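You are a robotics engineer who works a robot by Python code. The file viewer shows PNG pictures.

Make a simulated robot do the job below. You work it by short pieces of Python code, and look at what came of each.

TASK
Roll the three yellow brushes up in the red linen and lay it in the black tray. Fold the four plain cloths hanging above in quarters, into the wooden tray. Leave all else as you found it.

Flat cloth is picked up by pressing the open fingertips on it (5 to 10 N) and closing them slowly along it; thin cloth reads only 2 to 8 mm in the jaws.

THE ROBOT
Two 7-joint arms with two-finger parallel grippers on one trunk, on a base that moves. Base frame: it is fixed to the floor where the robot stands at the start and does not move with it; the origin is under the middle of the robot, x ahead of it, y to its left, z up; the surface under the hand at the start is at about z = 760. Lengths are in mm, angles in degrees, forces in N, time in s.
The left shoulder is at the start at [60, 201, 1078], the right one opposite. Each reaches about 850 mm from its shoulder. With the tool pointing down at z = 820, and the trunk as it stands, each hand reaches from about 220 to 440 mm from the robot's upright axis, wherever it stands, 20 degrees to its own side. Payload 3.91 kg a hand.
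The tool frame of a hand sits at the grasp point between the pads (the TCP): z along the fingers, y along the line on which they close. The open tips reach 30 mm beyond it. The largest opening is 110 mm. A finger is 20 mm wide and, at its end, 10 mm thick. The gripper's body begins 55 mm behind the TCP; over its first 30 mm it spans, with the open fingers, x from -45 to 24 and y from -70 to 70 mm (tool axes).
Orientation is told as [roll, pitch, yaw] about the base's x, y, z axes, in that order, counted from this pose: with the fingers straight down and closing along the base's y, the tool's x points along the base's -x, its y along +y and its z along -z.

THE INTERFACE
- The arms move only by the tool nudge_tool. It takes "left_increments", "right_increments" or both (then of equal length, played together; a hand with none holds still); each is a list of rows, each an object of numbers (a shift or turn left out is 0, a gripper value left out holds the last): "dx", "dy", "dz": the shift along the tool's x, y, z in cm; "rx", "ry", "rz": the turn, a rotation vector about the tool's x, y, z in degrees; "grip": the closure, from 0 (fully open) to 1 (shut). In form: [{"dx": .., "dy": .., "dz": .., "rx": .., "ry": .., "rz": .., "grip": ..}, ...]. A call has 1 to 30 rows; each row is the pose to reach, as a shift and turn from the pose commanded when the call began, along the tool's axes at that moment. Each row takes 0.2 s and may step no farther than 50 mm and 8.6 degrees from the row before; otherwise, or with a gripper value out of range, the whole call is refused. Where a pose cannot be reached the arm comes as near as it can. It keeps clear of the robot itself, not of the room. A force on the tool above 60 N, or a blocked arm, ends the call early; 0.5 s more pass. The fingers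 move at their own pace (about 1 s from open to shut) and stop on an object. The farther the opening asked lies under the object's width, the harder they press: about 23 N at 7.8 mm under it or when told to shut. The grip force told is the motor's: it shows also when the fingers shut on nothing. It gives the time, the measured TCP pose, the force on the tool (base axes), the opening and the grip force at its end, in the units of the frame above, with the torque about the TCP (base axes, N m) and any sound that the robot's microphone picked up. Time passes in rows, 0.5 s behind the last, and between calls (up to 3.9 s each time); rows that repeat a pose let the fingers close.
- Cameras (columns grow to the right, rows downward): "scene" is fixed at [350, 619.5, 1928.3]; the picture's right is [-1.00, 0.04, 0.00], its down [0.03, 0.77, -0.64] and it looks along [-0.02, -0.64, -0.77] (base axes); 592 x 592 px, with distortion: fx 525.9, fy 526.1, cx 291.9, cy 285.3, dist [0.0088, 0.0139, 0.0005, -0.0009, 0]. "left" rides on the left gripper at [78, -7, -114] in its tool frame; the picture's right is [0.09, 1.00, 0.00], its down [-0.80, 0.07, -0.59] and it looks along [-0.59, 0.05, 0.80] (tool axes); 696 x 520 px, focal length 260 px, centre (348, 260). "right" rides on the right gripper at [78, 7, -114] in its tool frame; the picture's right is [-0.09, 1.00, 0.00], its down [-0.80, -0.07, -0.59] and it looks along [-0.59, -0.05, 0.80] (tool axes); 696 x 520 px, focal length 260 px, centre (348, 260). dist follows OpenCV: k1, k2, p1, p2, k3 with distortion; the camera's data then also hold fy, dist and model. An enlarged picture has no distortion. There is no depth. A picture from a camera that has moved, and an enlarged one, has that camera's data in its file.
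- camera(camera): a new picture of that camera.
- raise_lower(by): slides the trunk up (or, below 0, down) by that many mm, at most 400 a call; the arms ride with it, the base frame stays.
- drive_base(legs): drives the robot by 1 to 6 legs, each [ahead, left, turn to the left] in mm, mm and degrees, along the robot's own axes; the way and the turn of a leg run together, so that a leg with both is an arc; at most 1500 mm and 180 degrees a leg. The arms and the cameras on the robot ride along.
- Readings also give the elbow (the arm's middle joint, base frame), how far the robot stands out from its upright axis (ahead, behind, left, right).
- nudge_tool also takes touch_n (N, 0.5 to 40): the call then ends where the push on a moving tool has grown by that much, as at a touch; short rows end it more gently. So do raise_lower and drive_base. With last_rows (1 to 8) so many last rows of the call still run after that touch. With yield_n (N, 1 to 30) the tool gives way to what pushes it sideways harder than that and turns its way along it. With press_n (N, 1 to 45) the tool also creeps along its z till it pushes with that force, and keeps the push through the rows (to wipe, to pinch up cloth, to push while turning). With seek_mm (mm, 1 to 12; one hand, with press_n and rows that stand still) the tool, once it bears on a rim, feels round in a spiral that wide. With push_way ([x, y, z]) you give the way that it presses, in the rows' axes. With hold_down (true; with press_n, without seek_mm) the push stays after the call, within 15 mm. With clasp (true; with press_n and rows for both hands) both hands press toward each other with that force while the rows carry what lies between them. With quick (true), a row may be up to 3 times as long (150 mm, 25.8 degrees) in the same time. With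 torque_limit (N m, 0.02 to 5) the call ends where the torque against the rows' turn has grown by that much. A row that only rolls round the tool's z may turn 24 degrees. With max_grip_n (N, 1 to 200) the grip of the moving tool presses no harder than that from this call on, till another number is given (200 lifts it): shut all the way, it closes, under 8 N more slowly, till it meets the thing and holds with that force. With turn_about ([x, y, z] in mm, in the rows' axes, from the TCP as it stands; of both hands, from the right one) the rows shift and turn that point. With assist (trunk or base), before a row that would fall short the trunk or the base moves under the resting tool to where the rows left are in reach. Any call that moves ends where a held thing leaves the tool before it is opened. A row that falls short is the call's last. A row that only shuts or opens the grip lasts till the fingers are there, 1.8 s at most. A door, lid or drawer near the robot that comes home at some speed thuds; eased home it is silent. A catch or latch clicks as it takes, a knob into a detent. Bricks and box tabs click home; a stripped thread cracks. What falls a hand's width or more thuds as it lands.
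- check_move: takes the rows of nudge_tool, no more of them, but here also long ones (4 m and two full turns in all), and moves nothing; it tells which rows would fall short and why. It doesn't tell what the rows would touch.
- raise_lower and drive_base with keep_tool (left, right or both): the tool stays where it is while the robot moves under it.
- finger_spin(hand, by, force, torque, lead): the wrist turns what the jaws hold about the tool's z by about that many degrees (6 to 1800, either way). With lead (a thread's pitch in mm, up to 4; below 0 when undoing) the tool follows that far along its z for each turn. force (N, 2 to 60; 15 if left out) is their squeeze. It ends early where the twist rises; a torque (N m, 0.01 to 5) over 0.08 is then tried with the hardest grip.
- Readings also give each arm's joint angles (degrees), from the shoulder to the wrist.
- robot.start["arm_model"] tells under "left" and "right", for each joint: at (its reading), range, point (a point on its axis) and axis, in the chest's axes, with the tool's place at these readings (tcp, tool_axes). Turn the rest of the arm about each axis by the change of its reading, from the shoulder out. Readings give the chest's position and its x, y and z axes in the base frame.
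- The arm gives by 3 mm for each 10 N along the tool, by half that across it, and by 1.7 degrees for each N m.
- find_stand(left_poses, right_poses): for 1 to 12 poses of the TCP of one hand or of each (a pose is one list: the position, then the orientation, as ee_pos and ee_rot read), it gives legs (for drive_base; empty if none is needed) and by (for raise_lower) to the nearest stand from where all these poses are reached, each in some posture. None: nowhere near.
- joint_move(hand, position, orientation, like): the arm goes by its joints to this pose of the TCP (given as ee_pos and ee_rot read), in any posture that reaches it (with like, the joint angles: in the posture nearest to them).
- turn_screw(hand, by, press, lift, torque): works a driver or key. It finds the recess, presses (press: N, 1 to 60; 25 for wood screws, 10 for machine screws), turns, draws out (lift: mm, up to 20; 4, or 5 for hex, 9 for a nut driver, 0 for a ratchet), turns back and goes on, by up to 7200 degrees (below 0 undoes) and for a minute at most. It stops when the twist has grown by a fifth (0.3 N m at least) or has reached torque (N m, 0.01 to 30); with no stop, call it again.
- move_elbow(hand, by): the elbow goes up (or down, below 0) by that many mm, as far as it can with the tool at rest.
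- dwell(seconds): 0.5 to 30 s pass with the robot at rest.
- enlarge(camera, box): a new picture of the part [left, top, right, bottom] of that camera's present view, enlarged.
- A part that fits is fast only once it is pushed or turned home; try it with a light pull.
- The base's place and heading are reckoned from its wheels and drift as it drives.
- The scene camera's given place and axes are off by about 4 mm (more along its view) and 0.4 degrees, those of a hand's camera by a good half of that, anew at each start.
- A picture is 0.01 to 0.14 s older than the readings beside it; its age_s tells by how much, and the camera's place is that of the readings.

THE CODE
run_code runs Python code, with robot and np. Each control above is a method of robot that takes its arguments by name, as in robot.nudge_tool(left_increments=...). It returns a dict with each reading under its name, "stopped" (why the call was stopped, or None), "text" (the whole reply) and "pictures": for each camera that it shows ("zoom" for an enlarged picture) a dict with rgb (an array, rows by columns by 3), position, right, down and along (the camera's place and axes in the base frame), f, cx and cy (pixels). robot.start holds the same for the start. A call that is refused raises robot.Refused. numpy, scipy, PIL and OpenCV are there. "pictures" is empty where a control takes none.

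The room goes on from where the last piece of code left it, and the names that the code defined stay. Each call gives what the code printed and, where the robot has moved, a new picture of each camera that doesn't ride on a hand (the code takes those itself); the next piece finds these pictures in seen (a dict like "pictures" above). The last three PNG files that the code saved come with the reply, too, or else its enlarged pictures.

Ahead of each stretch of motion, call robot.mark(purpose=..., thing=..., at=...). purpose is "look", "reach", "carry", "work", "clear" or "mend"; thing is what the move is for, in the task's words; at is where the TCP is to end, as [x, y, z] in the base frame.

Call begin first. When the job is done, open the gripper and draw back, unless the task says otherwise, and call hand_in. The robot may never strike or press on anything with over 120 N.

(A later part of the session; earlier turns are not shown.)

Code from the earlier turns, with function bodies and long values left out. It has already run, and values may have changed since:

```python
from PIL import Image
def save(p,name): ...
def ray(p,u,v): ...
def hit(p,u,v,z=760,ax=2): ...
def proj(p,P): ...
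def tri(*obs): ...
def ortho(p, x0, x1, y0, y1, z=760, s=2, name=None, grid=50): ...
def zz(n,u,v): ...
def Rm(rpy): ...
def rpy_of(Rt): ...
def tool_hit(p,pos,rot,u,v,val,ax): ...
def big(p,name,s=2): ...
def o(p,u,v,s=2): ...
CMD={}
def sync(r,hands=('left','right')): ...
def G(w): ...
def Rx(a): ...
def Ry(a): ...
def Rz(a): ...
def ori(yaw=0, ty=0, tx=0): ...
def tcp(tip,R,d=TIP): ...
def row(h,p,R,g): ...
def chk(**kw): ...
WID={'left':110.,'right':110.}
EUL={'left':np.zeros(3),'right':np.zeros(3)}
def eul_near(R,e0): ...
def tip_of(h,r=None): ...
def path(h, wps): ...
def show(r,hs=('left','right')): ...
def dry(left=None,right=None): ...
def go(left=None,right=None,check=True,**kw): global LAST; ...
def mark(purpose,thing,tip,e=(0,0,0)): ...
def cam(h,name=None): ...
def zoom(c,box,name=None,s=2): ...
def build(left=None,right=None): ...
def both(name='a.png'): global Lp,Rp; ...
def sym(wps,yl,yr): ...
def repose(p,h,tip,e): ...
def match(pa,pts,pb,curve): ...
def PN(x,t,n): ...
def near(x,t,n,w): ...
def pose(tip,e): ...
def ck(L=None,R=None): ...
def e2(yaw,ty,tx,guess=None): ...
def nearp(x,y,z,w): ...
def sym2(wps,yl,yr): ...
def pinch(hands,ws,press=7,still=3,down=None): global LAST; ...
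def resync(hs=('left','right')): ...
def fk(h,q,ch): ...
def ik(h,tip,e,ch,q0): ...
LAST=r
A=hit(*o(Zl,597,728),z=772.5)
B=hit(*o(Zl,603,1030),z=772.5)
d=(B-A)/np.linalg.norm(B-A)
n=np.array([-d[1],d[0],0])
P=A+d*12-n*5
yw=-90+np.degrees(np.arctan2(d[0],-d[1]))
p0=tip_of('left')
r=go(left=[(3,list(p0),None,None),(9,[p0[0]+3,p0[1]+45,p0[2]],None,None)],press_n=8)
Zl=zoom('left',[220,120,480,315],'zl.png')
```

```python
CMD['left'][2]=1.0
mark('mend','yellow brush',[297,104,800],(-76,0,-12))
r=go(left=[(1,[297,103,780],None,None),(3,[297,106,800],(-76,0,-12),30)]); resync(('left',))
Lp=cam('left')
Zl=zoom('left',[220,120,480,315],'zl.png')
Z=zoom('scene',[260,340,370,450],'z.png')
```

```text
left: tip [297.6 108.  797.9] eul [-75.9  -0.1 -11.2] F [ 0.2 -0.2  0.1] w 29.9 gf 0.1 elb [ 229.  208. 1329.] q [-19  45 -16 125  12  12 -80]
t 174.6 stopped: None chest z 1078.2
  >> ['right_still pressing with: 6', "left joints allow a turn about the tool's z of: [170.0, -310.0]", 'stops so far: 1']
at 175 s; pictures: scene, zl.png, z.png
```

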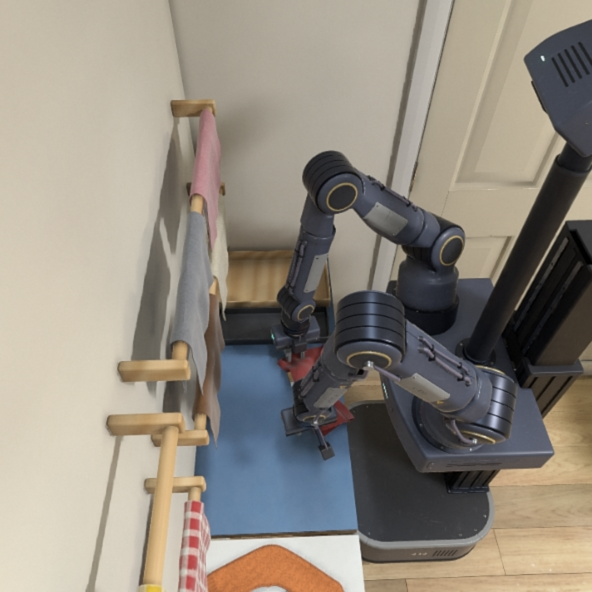

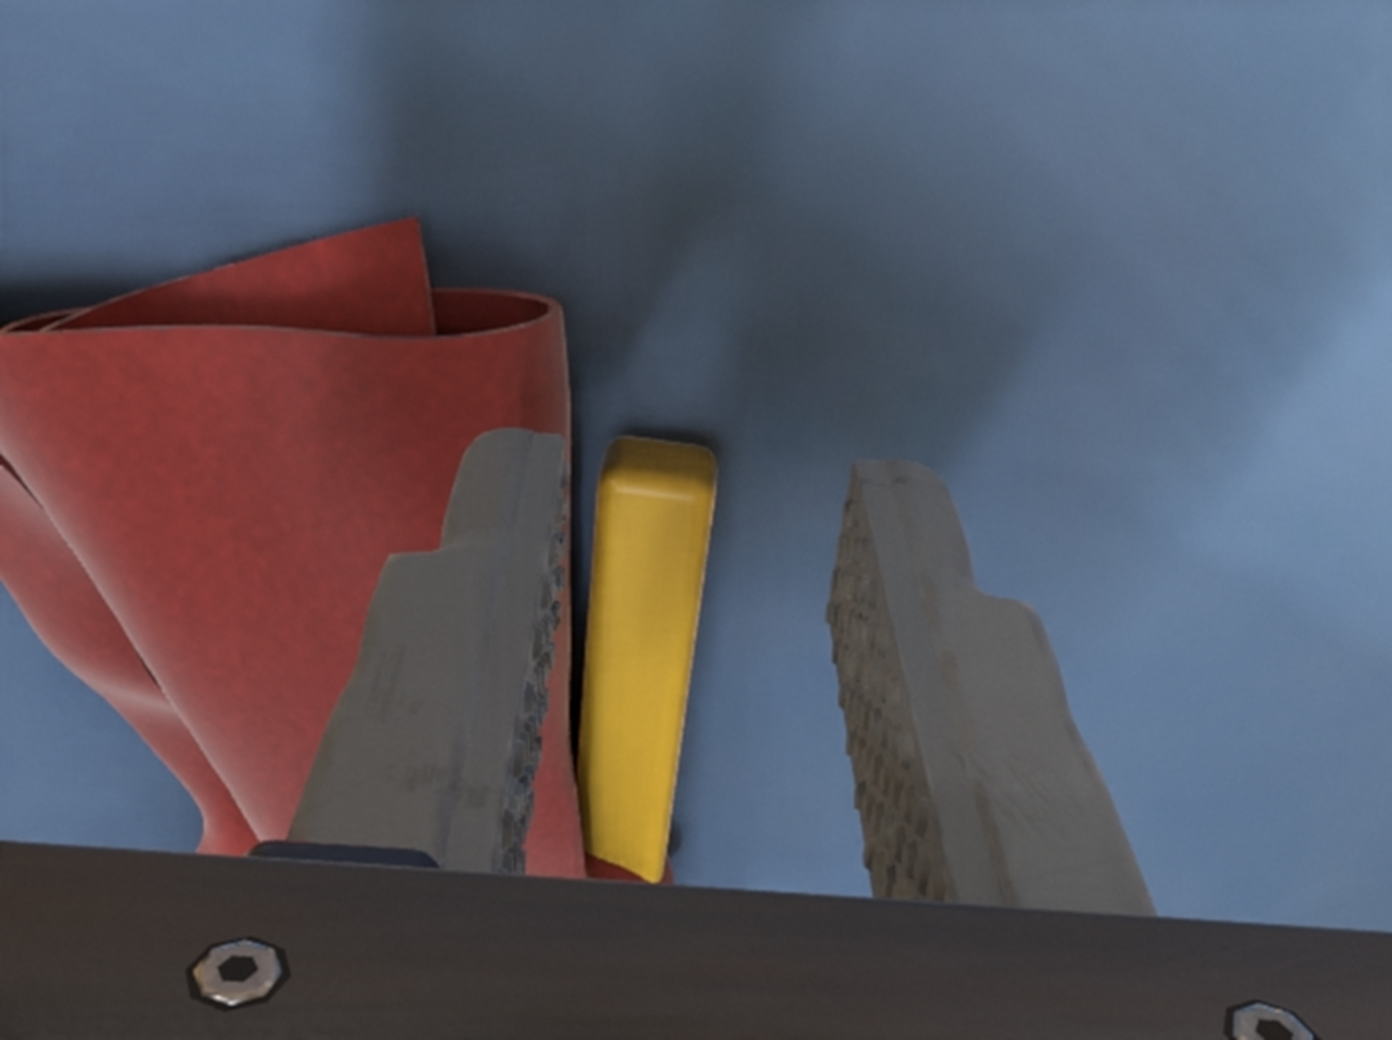

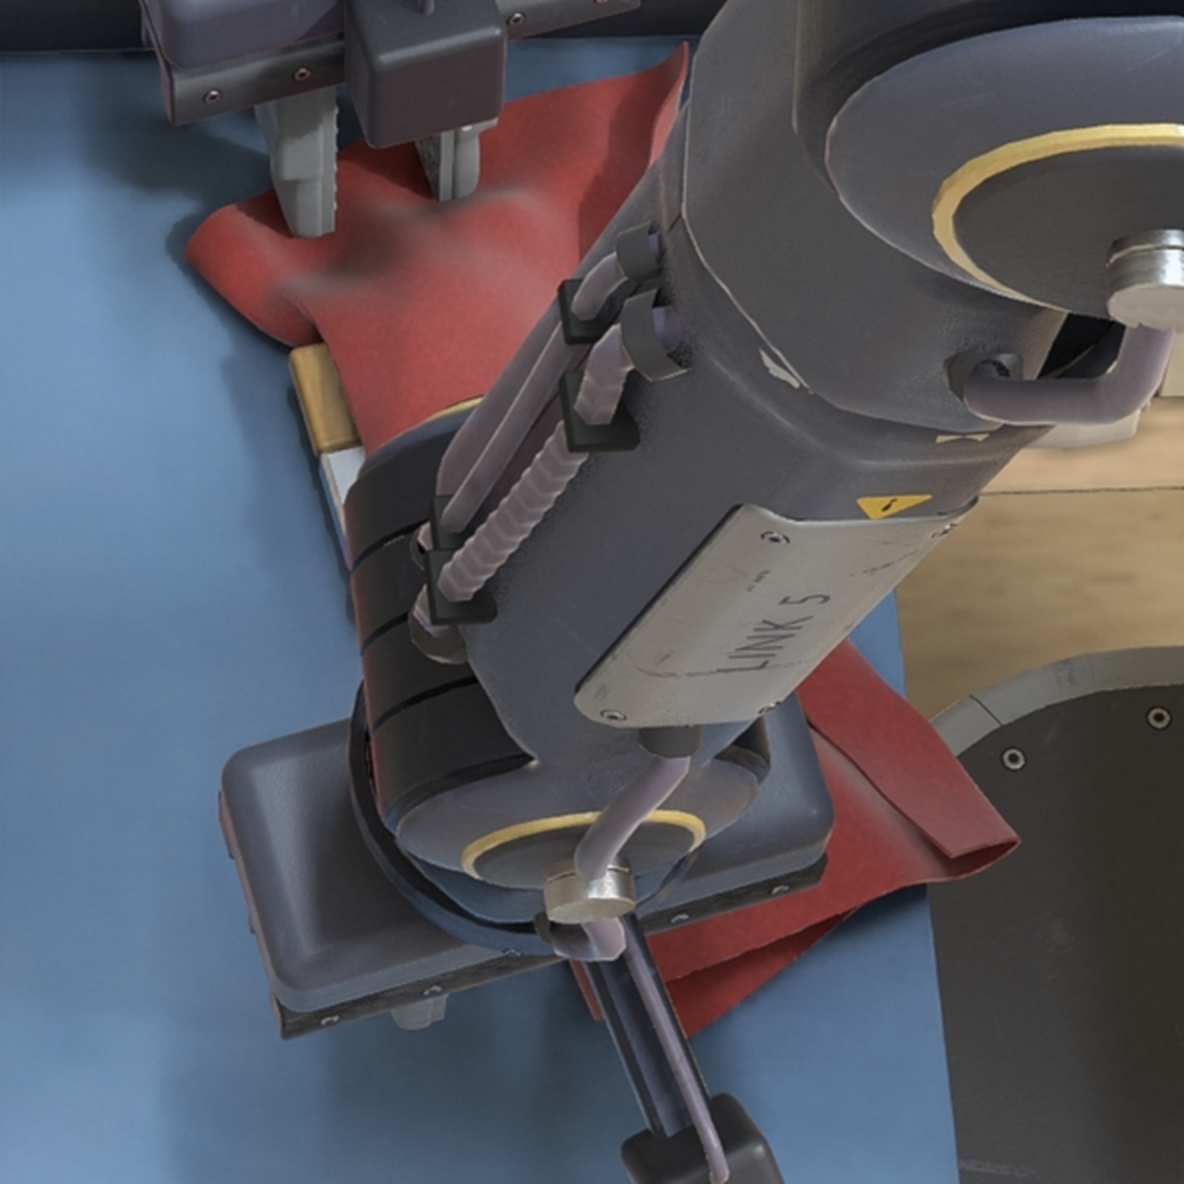

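```python
a1,a2,b1,b2=[hit(*o(Zl,u,v),z=772.3) for u,v in [(600,490),(712,497),(582,800),(668,800)]]
print(a1,a2,b1,b2)
A=(a1+a2)/2;B=(b1+b2)/2; d=(B-A)/np.linalg.norm(B-A); yw=-90+np.degrees(np.arctan2(d[0],-d[1])); print(yw)
P=A+d*8+np.array([-0.5,0,0]); print(P)
mark('mend','yellow brush',[P[0],P[1],764.5],(yw,0,-10))
r=go(left=[(2,[P[0],P[1],785],(yw,0,-10),23),(3,[P[0],P[1],764.5],None,None),(1,None,None,0)])
Zl=zoom('left',[220,120,480,315],'zl.png')
```

```text
[288.6  92.7 772.3] [303.2  97.2 772.3] [303.8  29.4 772.3] [317.4  35.1 772.3]
-76.79214206366802
[297.2  87.1 772.3]
left: tip [296.3  86.7 764.7] eul [-76.7   0.2 -10. ] F [ 0.  -0.1  0.3] w 15.0 gf 23.1 elb [ 255.  181. 1302.] q [-20  53 -14 123  13   8 -78]
t 176.7 stopped: None chest z 1078.2
  >> ['right_still pressing with: 6', "left joints allow a turn about the tool's z of: [170.0, -310.0]", 'stops so far: 1']
at 177 s; pictures: scene, zl.png
```

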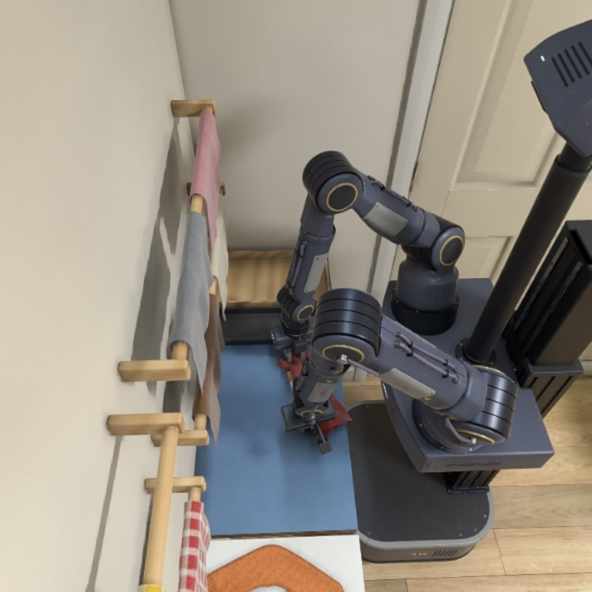

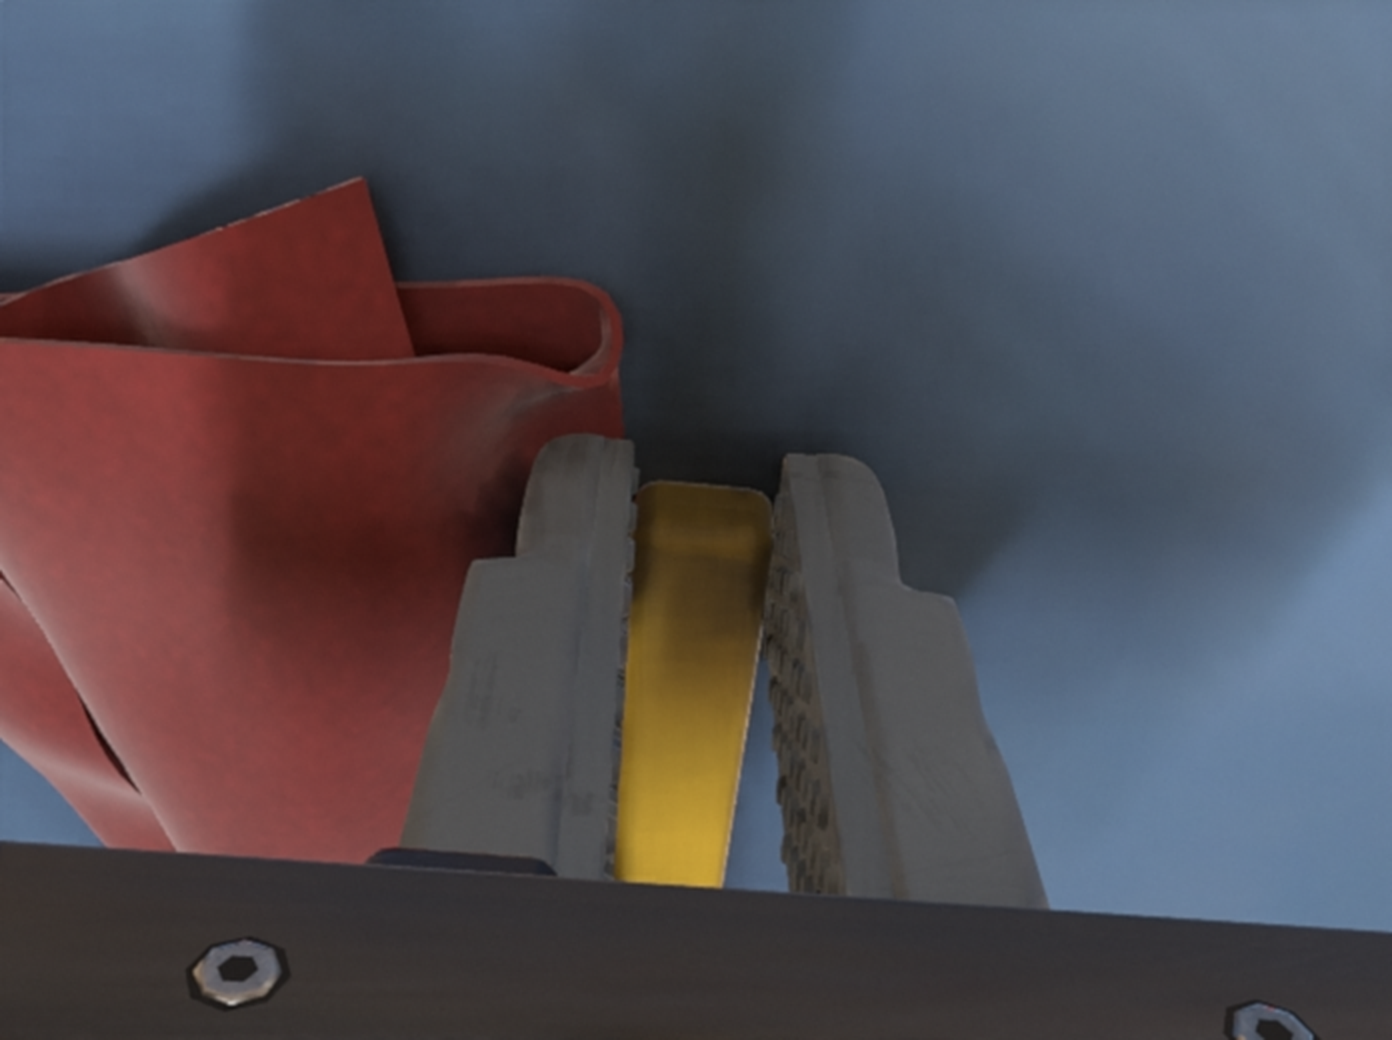

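```python
mark('mend','yellow brush',[300,195,767],(-86,0,-10))
r=go(left=[(2,[296,92,766.5],None,None),(10,[298,195,767],(-86,0,-10),None)]); show(r,('right',))
Z=zoom('scene',[250,330,390,470],'z.png')
```

```text
left: tip [297.2 194.1 766.6] eul [-85.9   0.  -10.3] F [ 0.  -0.3  0.1] w 15.0 gf 23.1 elb [ 241.  283. 1302.] q [  0  45 -13 124  -1  10 -94]
t 181.4 stopped: None chest z 1078.2
  >> ['right_still pressing with: 6', "left joints allow a turn about the tool's z of: [140.0, -330.0]", 'stops so far: 1']
right: tip [ 315.6 -103.1  760.2] eul [104.9  -0.1   0. ] F [-0.7  1.   7.3] w 24.1 gf 0.1 elb [ 250. -142. 1299.] q [-28  57 -19 118 -15  14 -74]
t 181.4 stopped: None chest z 1078.2
  >> ['right_still pressing with: 6', "left joints allow a turn about the tool's z of: [140.0, -330.0]", 'stops so far: 1']
at 182 s; pictures: scene, z.png
```

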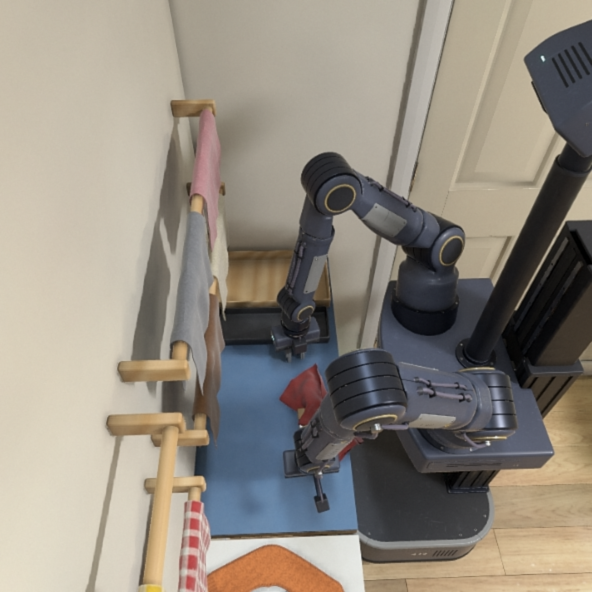

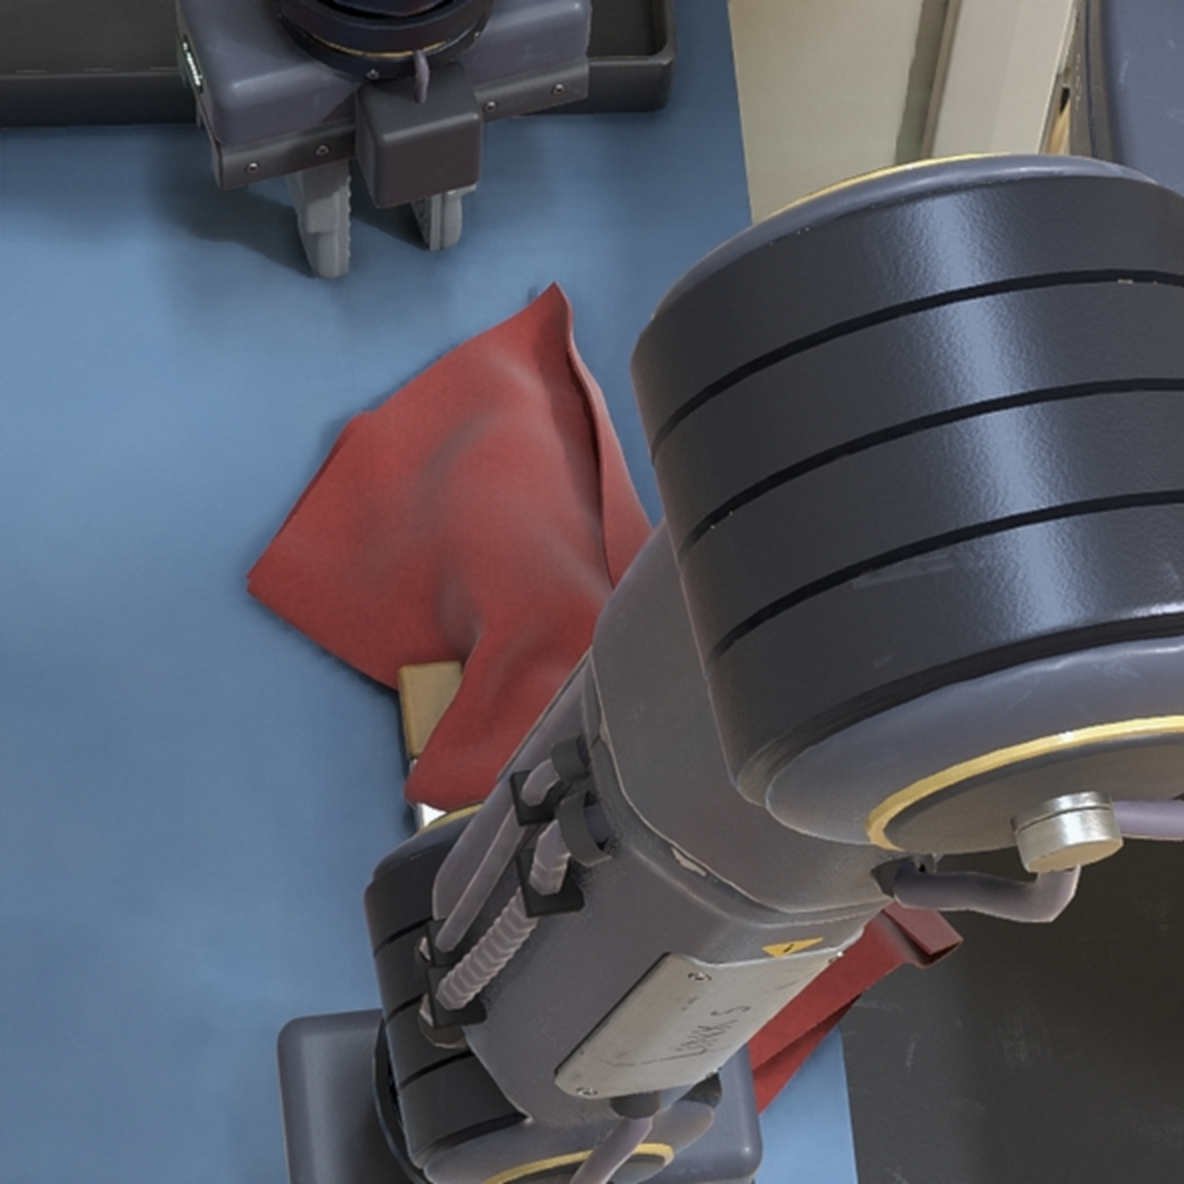

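```python
both('a.png')
Zl=zoom('left',[120,120,480,390],'zl.png')
ortho(Z,150,400,-130,200,z=770,s=3,name='o.png',grid=25)
```

```text
at 182 s; pictures: a.png, zl.png, o.png
```

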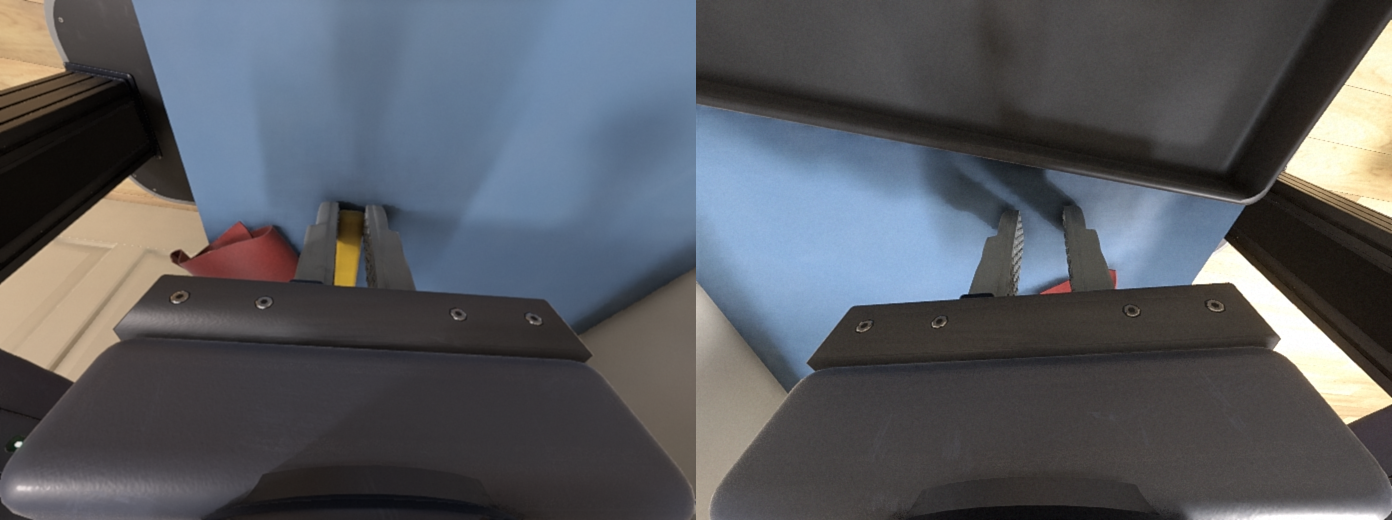

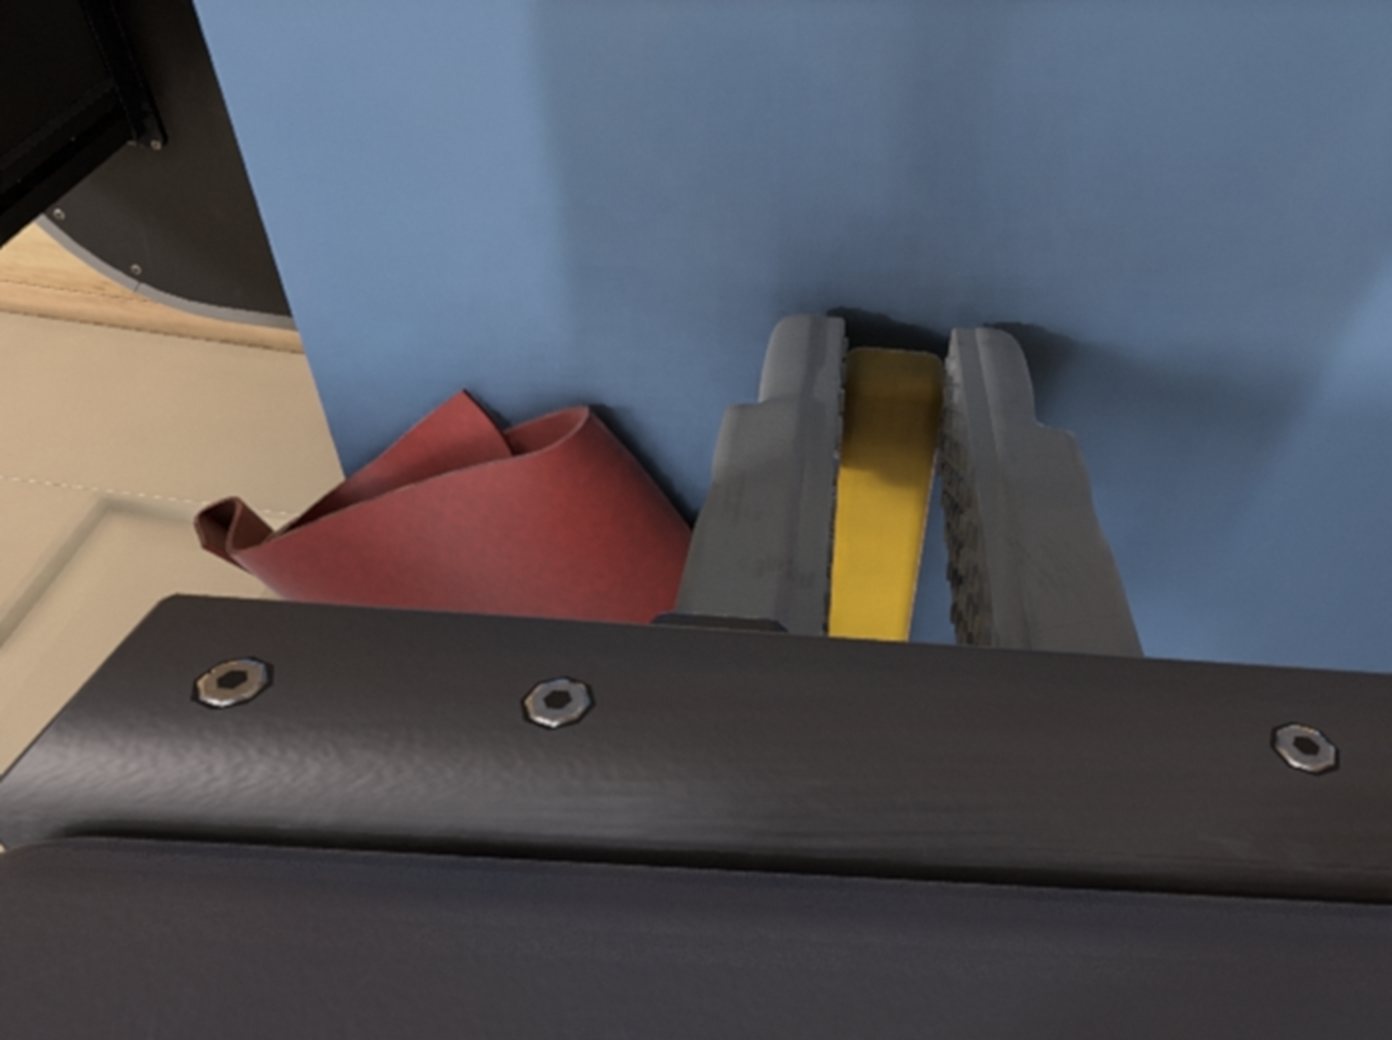

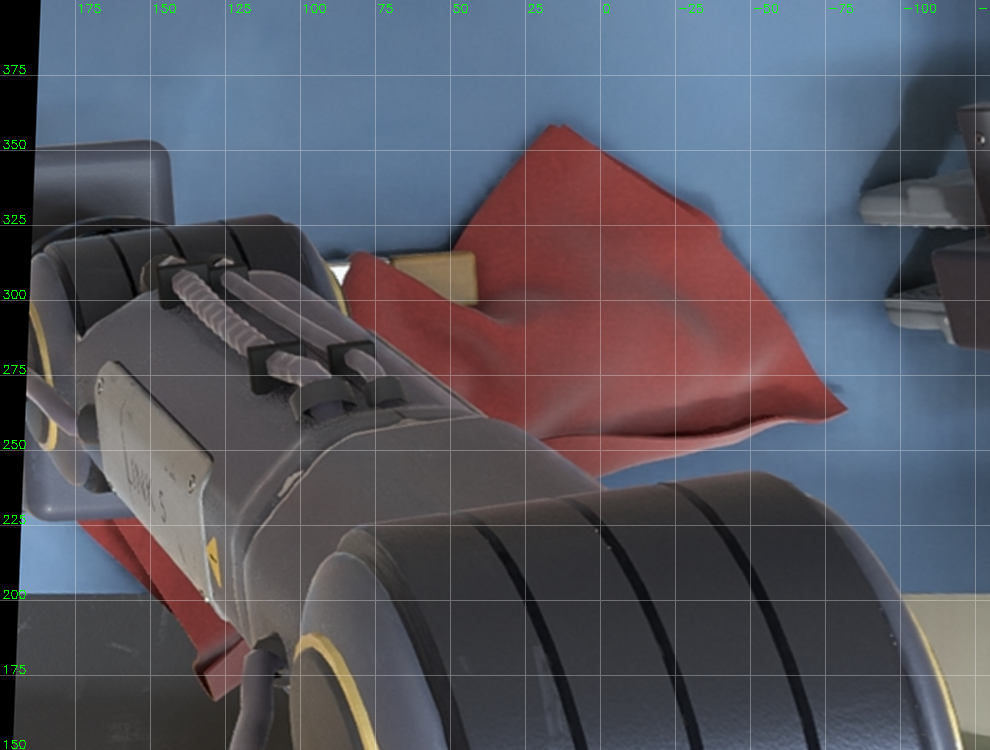

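```python
sync(LAST,('right',)); CMD['right'][2]=G(24)
mark('mend','red linen',[380,170,768],(-86,0,-14))
r=go(left=[(10,[380,170,768],(-86,0,-14),None)],right=[(2,[316,-103,785],None,None),(8,[370,-75,860],(95,0,5),30)])
both('a.png')
Z=zoom('scene',[220,330,360,470],'z.png')
Zr=zoom('right',[200,70,520,310],'zr.png')
```

```text
left: tip [379.4 169.  767.6] eul [-85.9  -0.1 -14.2] F [-0.3  0.   0.1] w 15.0 gf 22.7 elb [ 261.  278. 1282.] q [  1  50  -9 108   3  22 -96]
right: tip [370.2 -75.4 858. ] eul [95.1 -0.1  5. ] F [-0.2  0.4 -0.3] w 30.3 gf 0.0 elb [ 209. -188. 1346.] q [-27  44 -14 108  -9  34 -72]
t 184.6 stopped: None chest z 1078.8
  >> ["left joints allow a turn about the tool's z of: [130.0, -320.0]", "right joints allow a turn about the tool's z of: [300.0, -140.0]", 'stops so far: 1']
at 185 s; pictures: scene, a.png, z.png, zr.png
```

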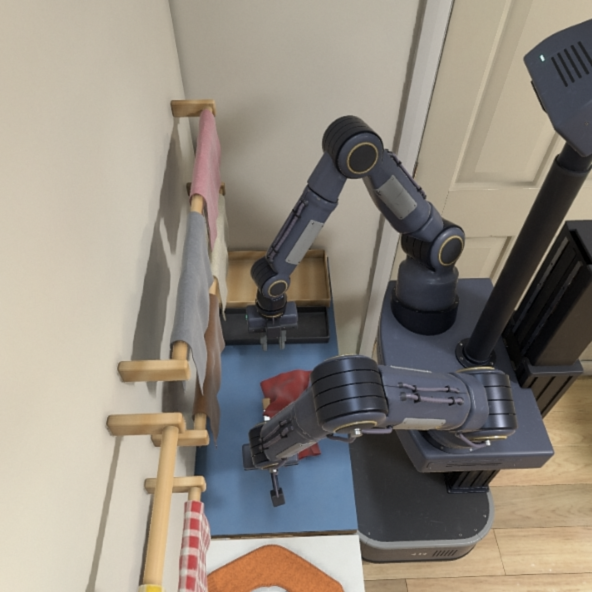

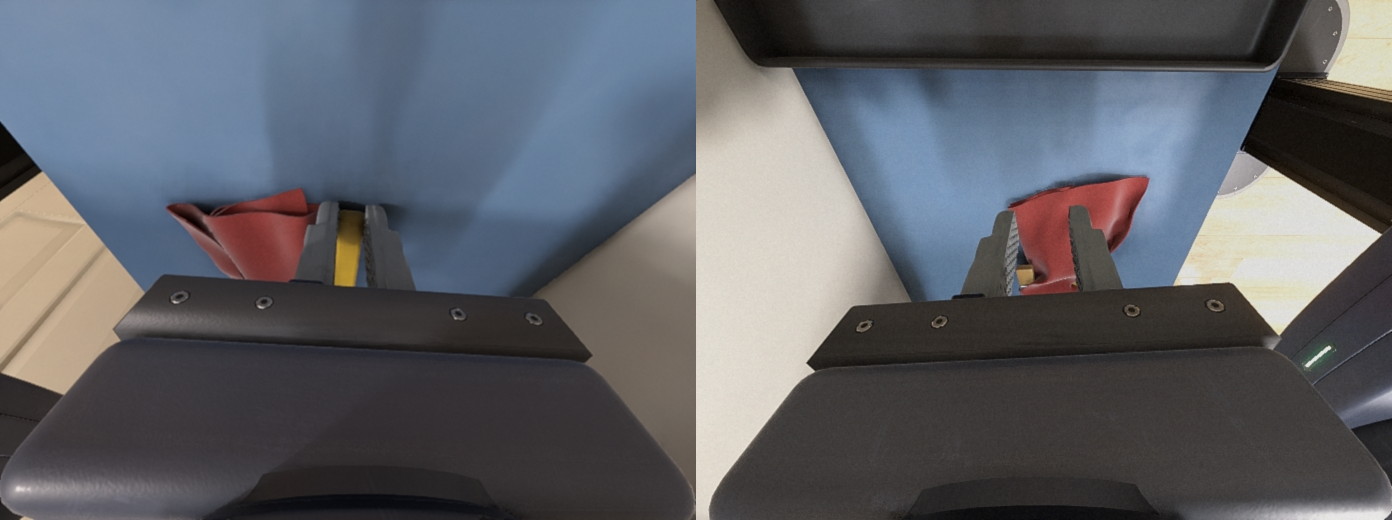

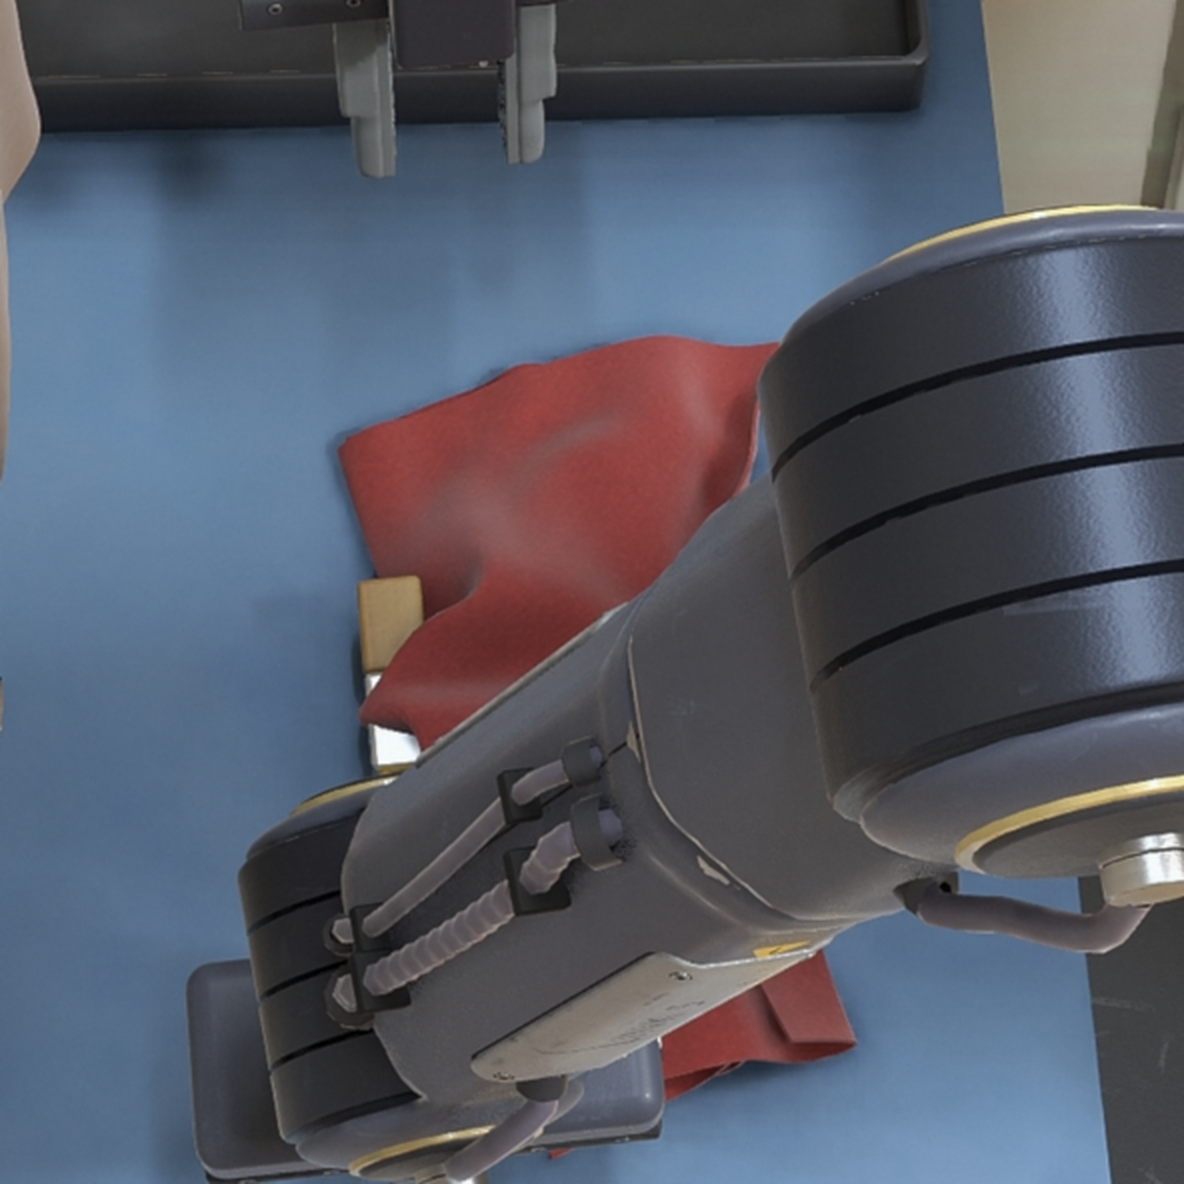

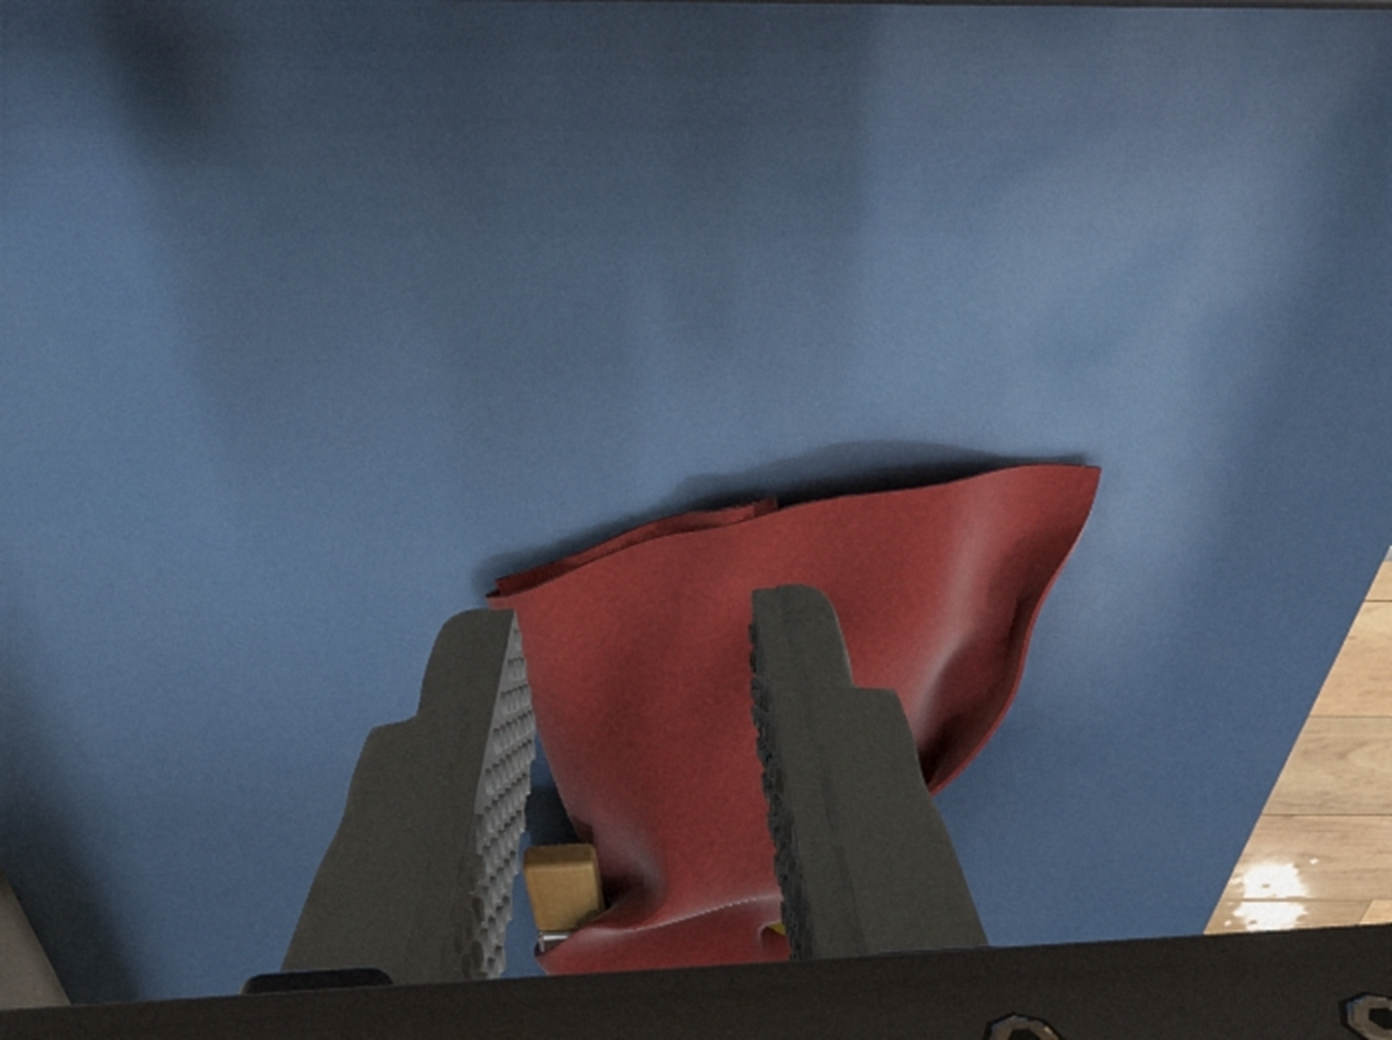

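```python
a=ortho(Z,240,440,-90,110,z=768,s=3,grid=25); b=ortho(Zr,240,440,-90,110,z=768,s=3,grid=25)
Image.fromarray(np.hstack([a,b])).save('o.png')
```

```text
at 185 s; pictures: o.png
```

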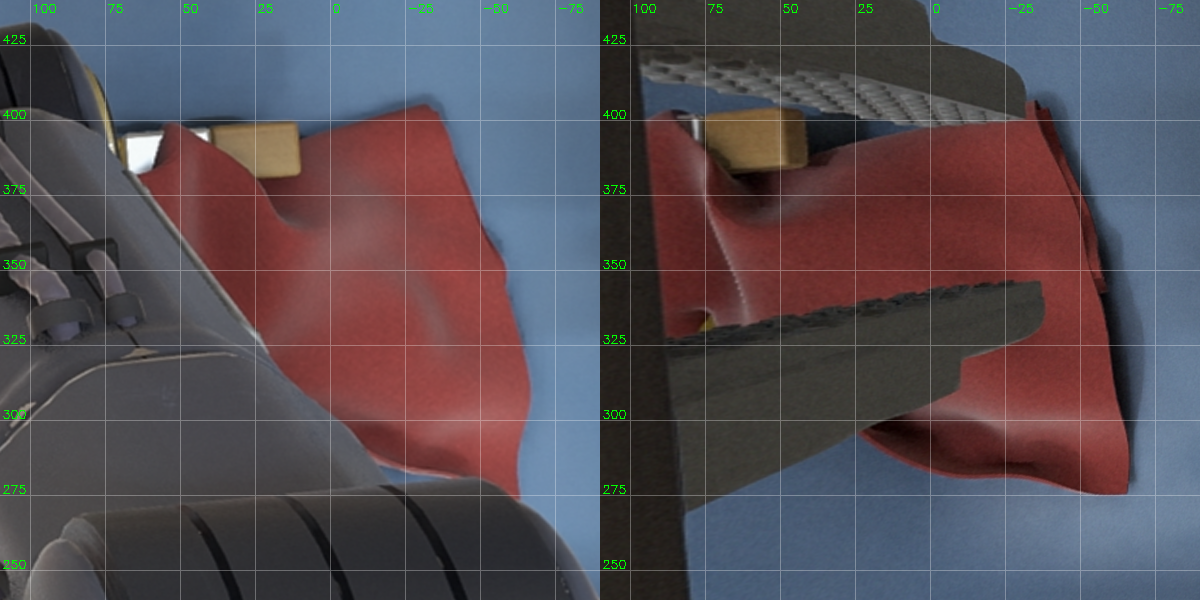

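```python
mark('mend','red linen',[383,-22,764],(103,0,0))
r=go(right=[(3,[383,-24,800],(103,0,0),30),(3,[383,-22,765.5],None,None)],left=[(3,[380,170,768],(-86,0,-11),None),(3,None,None,None)])
r=pinch(['right'],[26,22,18,14,10,6,0],press=7,still=3)
both('a.png')
```

```text
left: tip [378.9 169.1 768.3] eul [-85.9  -0.1 -11.4] F [0.2 0.2 0.1] w 15.0 gf 22.7 elb [ 262.  259. 1287.] q [ -3  50 -12 108   2  21 -93]
right: tip [383.4 -21.8 764.1] eul [103.   -0.   -0.1] F [-0.4 -0.3  2.2] w 30.3 gf 0.2 elb [ 258. -104. 1275.] q [-32  64 -15  98 -10  28 -69]
t 186.9 stopped: None chest z 1078.7
  >> ["left joints allow a turn about the tool's z of: [130.0, -320.0]", "right joints allow a turn about the tool's z of: [300.0, -140.0]", 'stops so far: 1']
right: tip [383.7 -21.4 763.8] eul [103.   -0.3   0.1] F [0.1 0.9 7.1] w 7.1 gf 6.7 elb [ 258. -104. 1275.] q [-32  64 -15  98 -11  28 -69]
t 194.2 stopped: None chest z 1078.6
  >> ['left_mean force: [0.13, 0.07, 0.12]', 'right_mean force: [-0.1, 0.74, 6.91]', "right joints allow a turn about the tool's z of: [300.0, -140.0]", 'stops so far: 1']
at 195 s; pictures: scene, a.png
```

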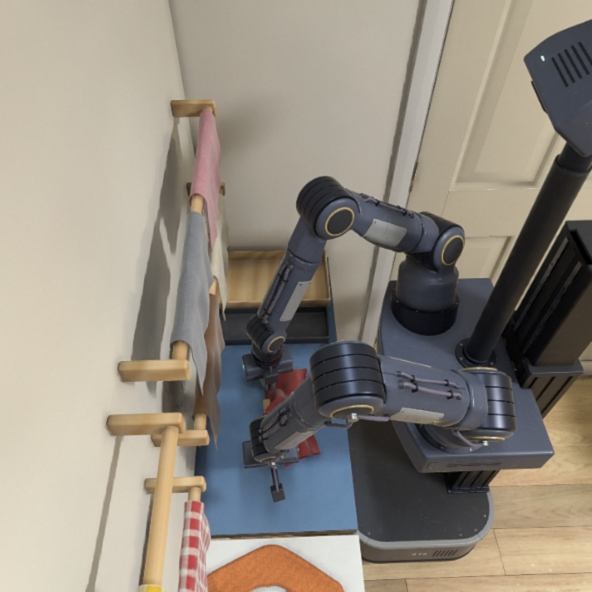

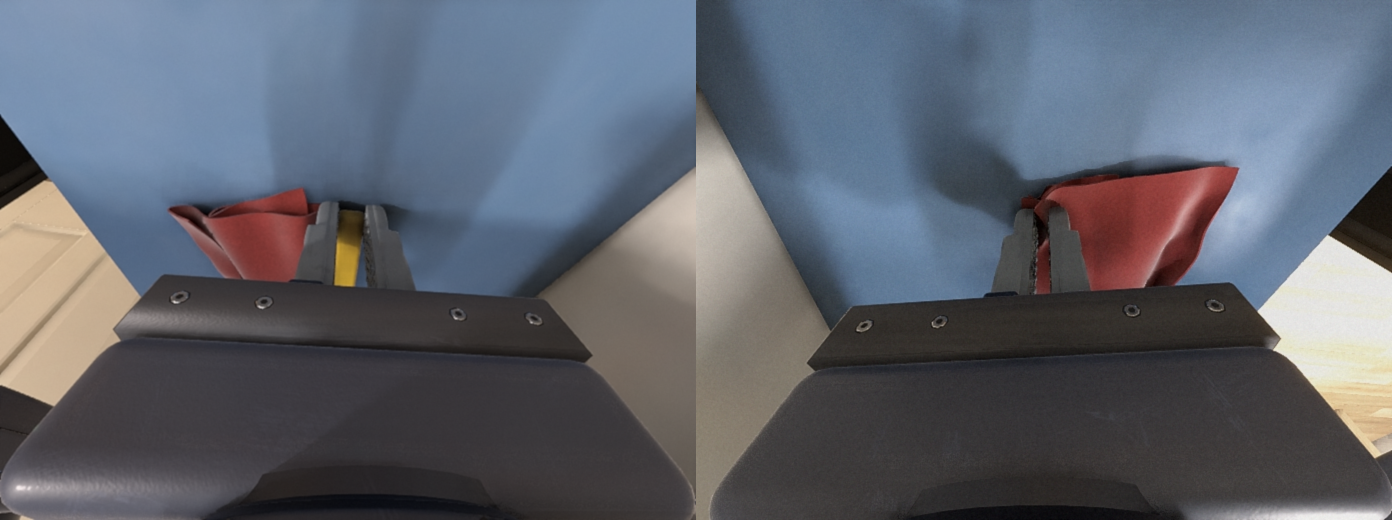

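```python
def regrip(hs,w=12.5):
    global LAST
    rows={h+'_increments':[row(h,CMD[h][0],CMD[h][1],G(w)),row(h,CMD[h][0],CMD[h][1],1.0)] for h in hs}
    r=robot.nudge_tool(**rows); LAST=r
    for h in hs: CMD[h][2]=1.0; WID[h]=0
    show(r,hs); return r
r=regrip(['right'])
if r['right_grasp_force']>15:
    mark('mend','yellow brush',[378,225,770],(-86,0,-11))
    r=go(left=[(12,[377,228,770],None,None)],touch_n=14); show(r,('right',))
Z=zoom('scene',[220,330,360,470],'z.png')
```

```text
right: tip [383.6 -21.8 765.1] eul [103.   -0.   -0.1] F [-0.2  0.1  0.8] w 3.7 gf 3.8 elb [ 258. -104. 1276.] q [-32  63 -15  98 -11  28 -69]
t 201.6 stopped: None chest z 1078.6
  >> ['left_mean force: [0.11, 0.04, 0.11]', 'right_mean force: [-0.3, 0.18, 0.8]', "right joints allow a turn about the tool's z of: [300.0, -140.0]", 'stops so far: 1']
at 202 s; pictures: scene, z.png
```

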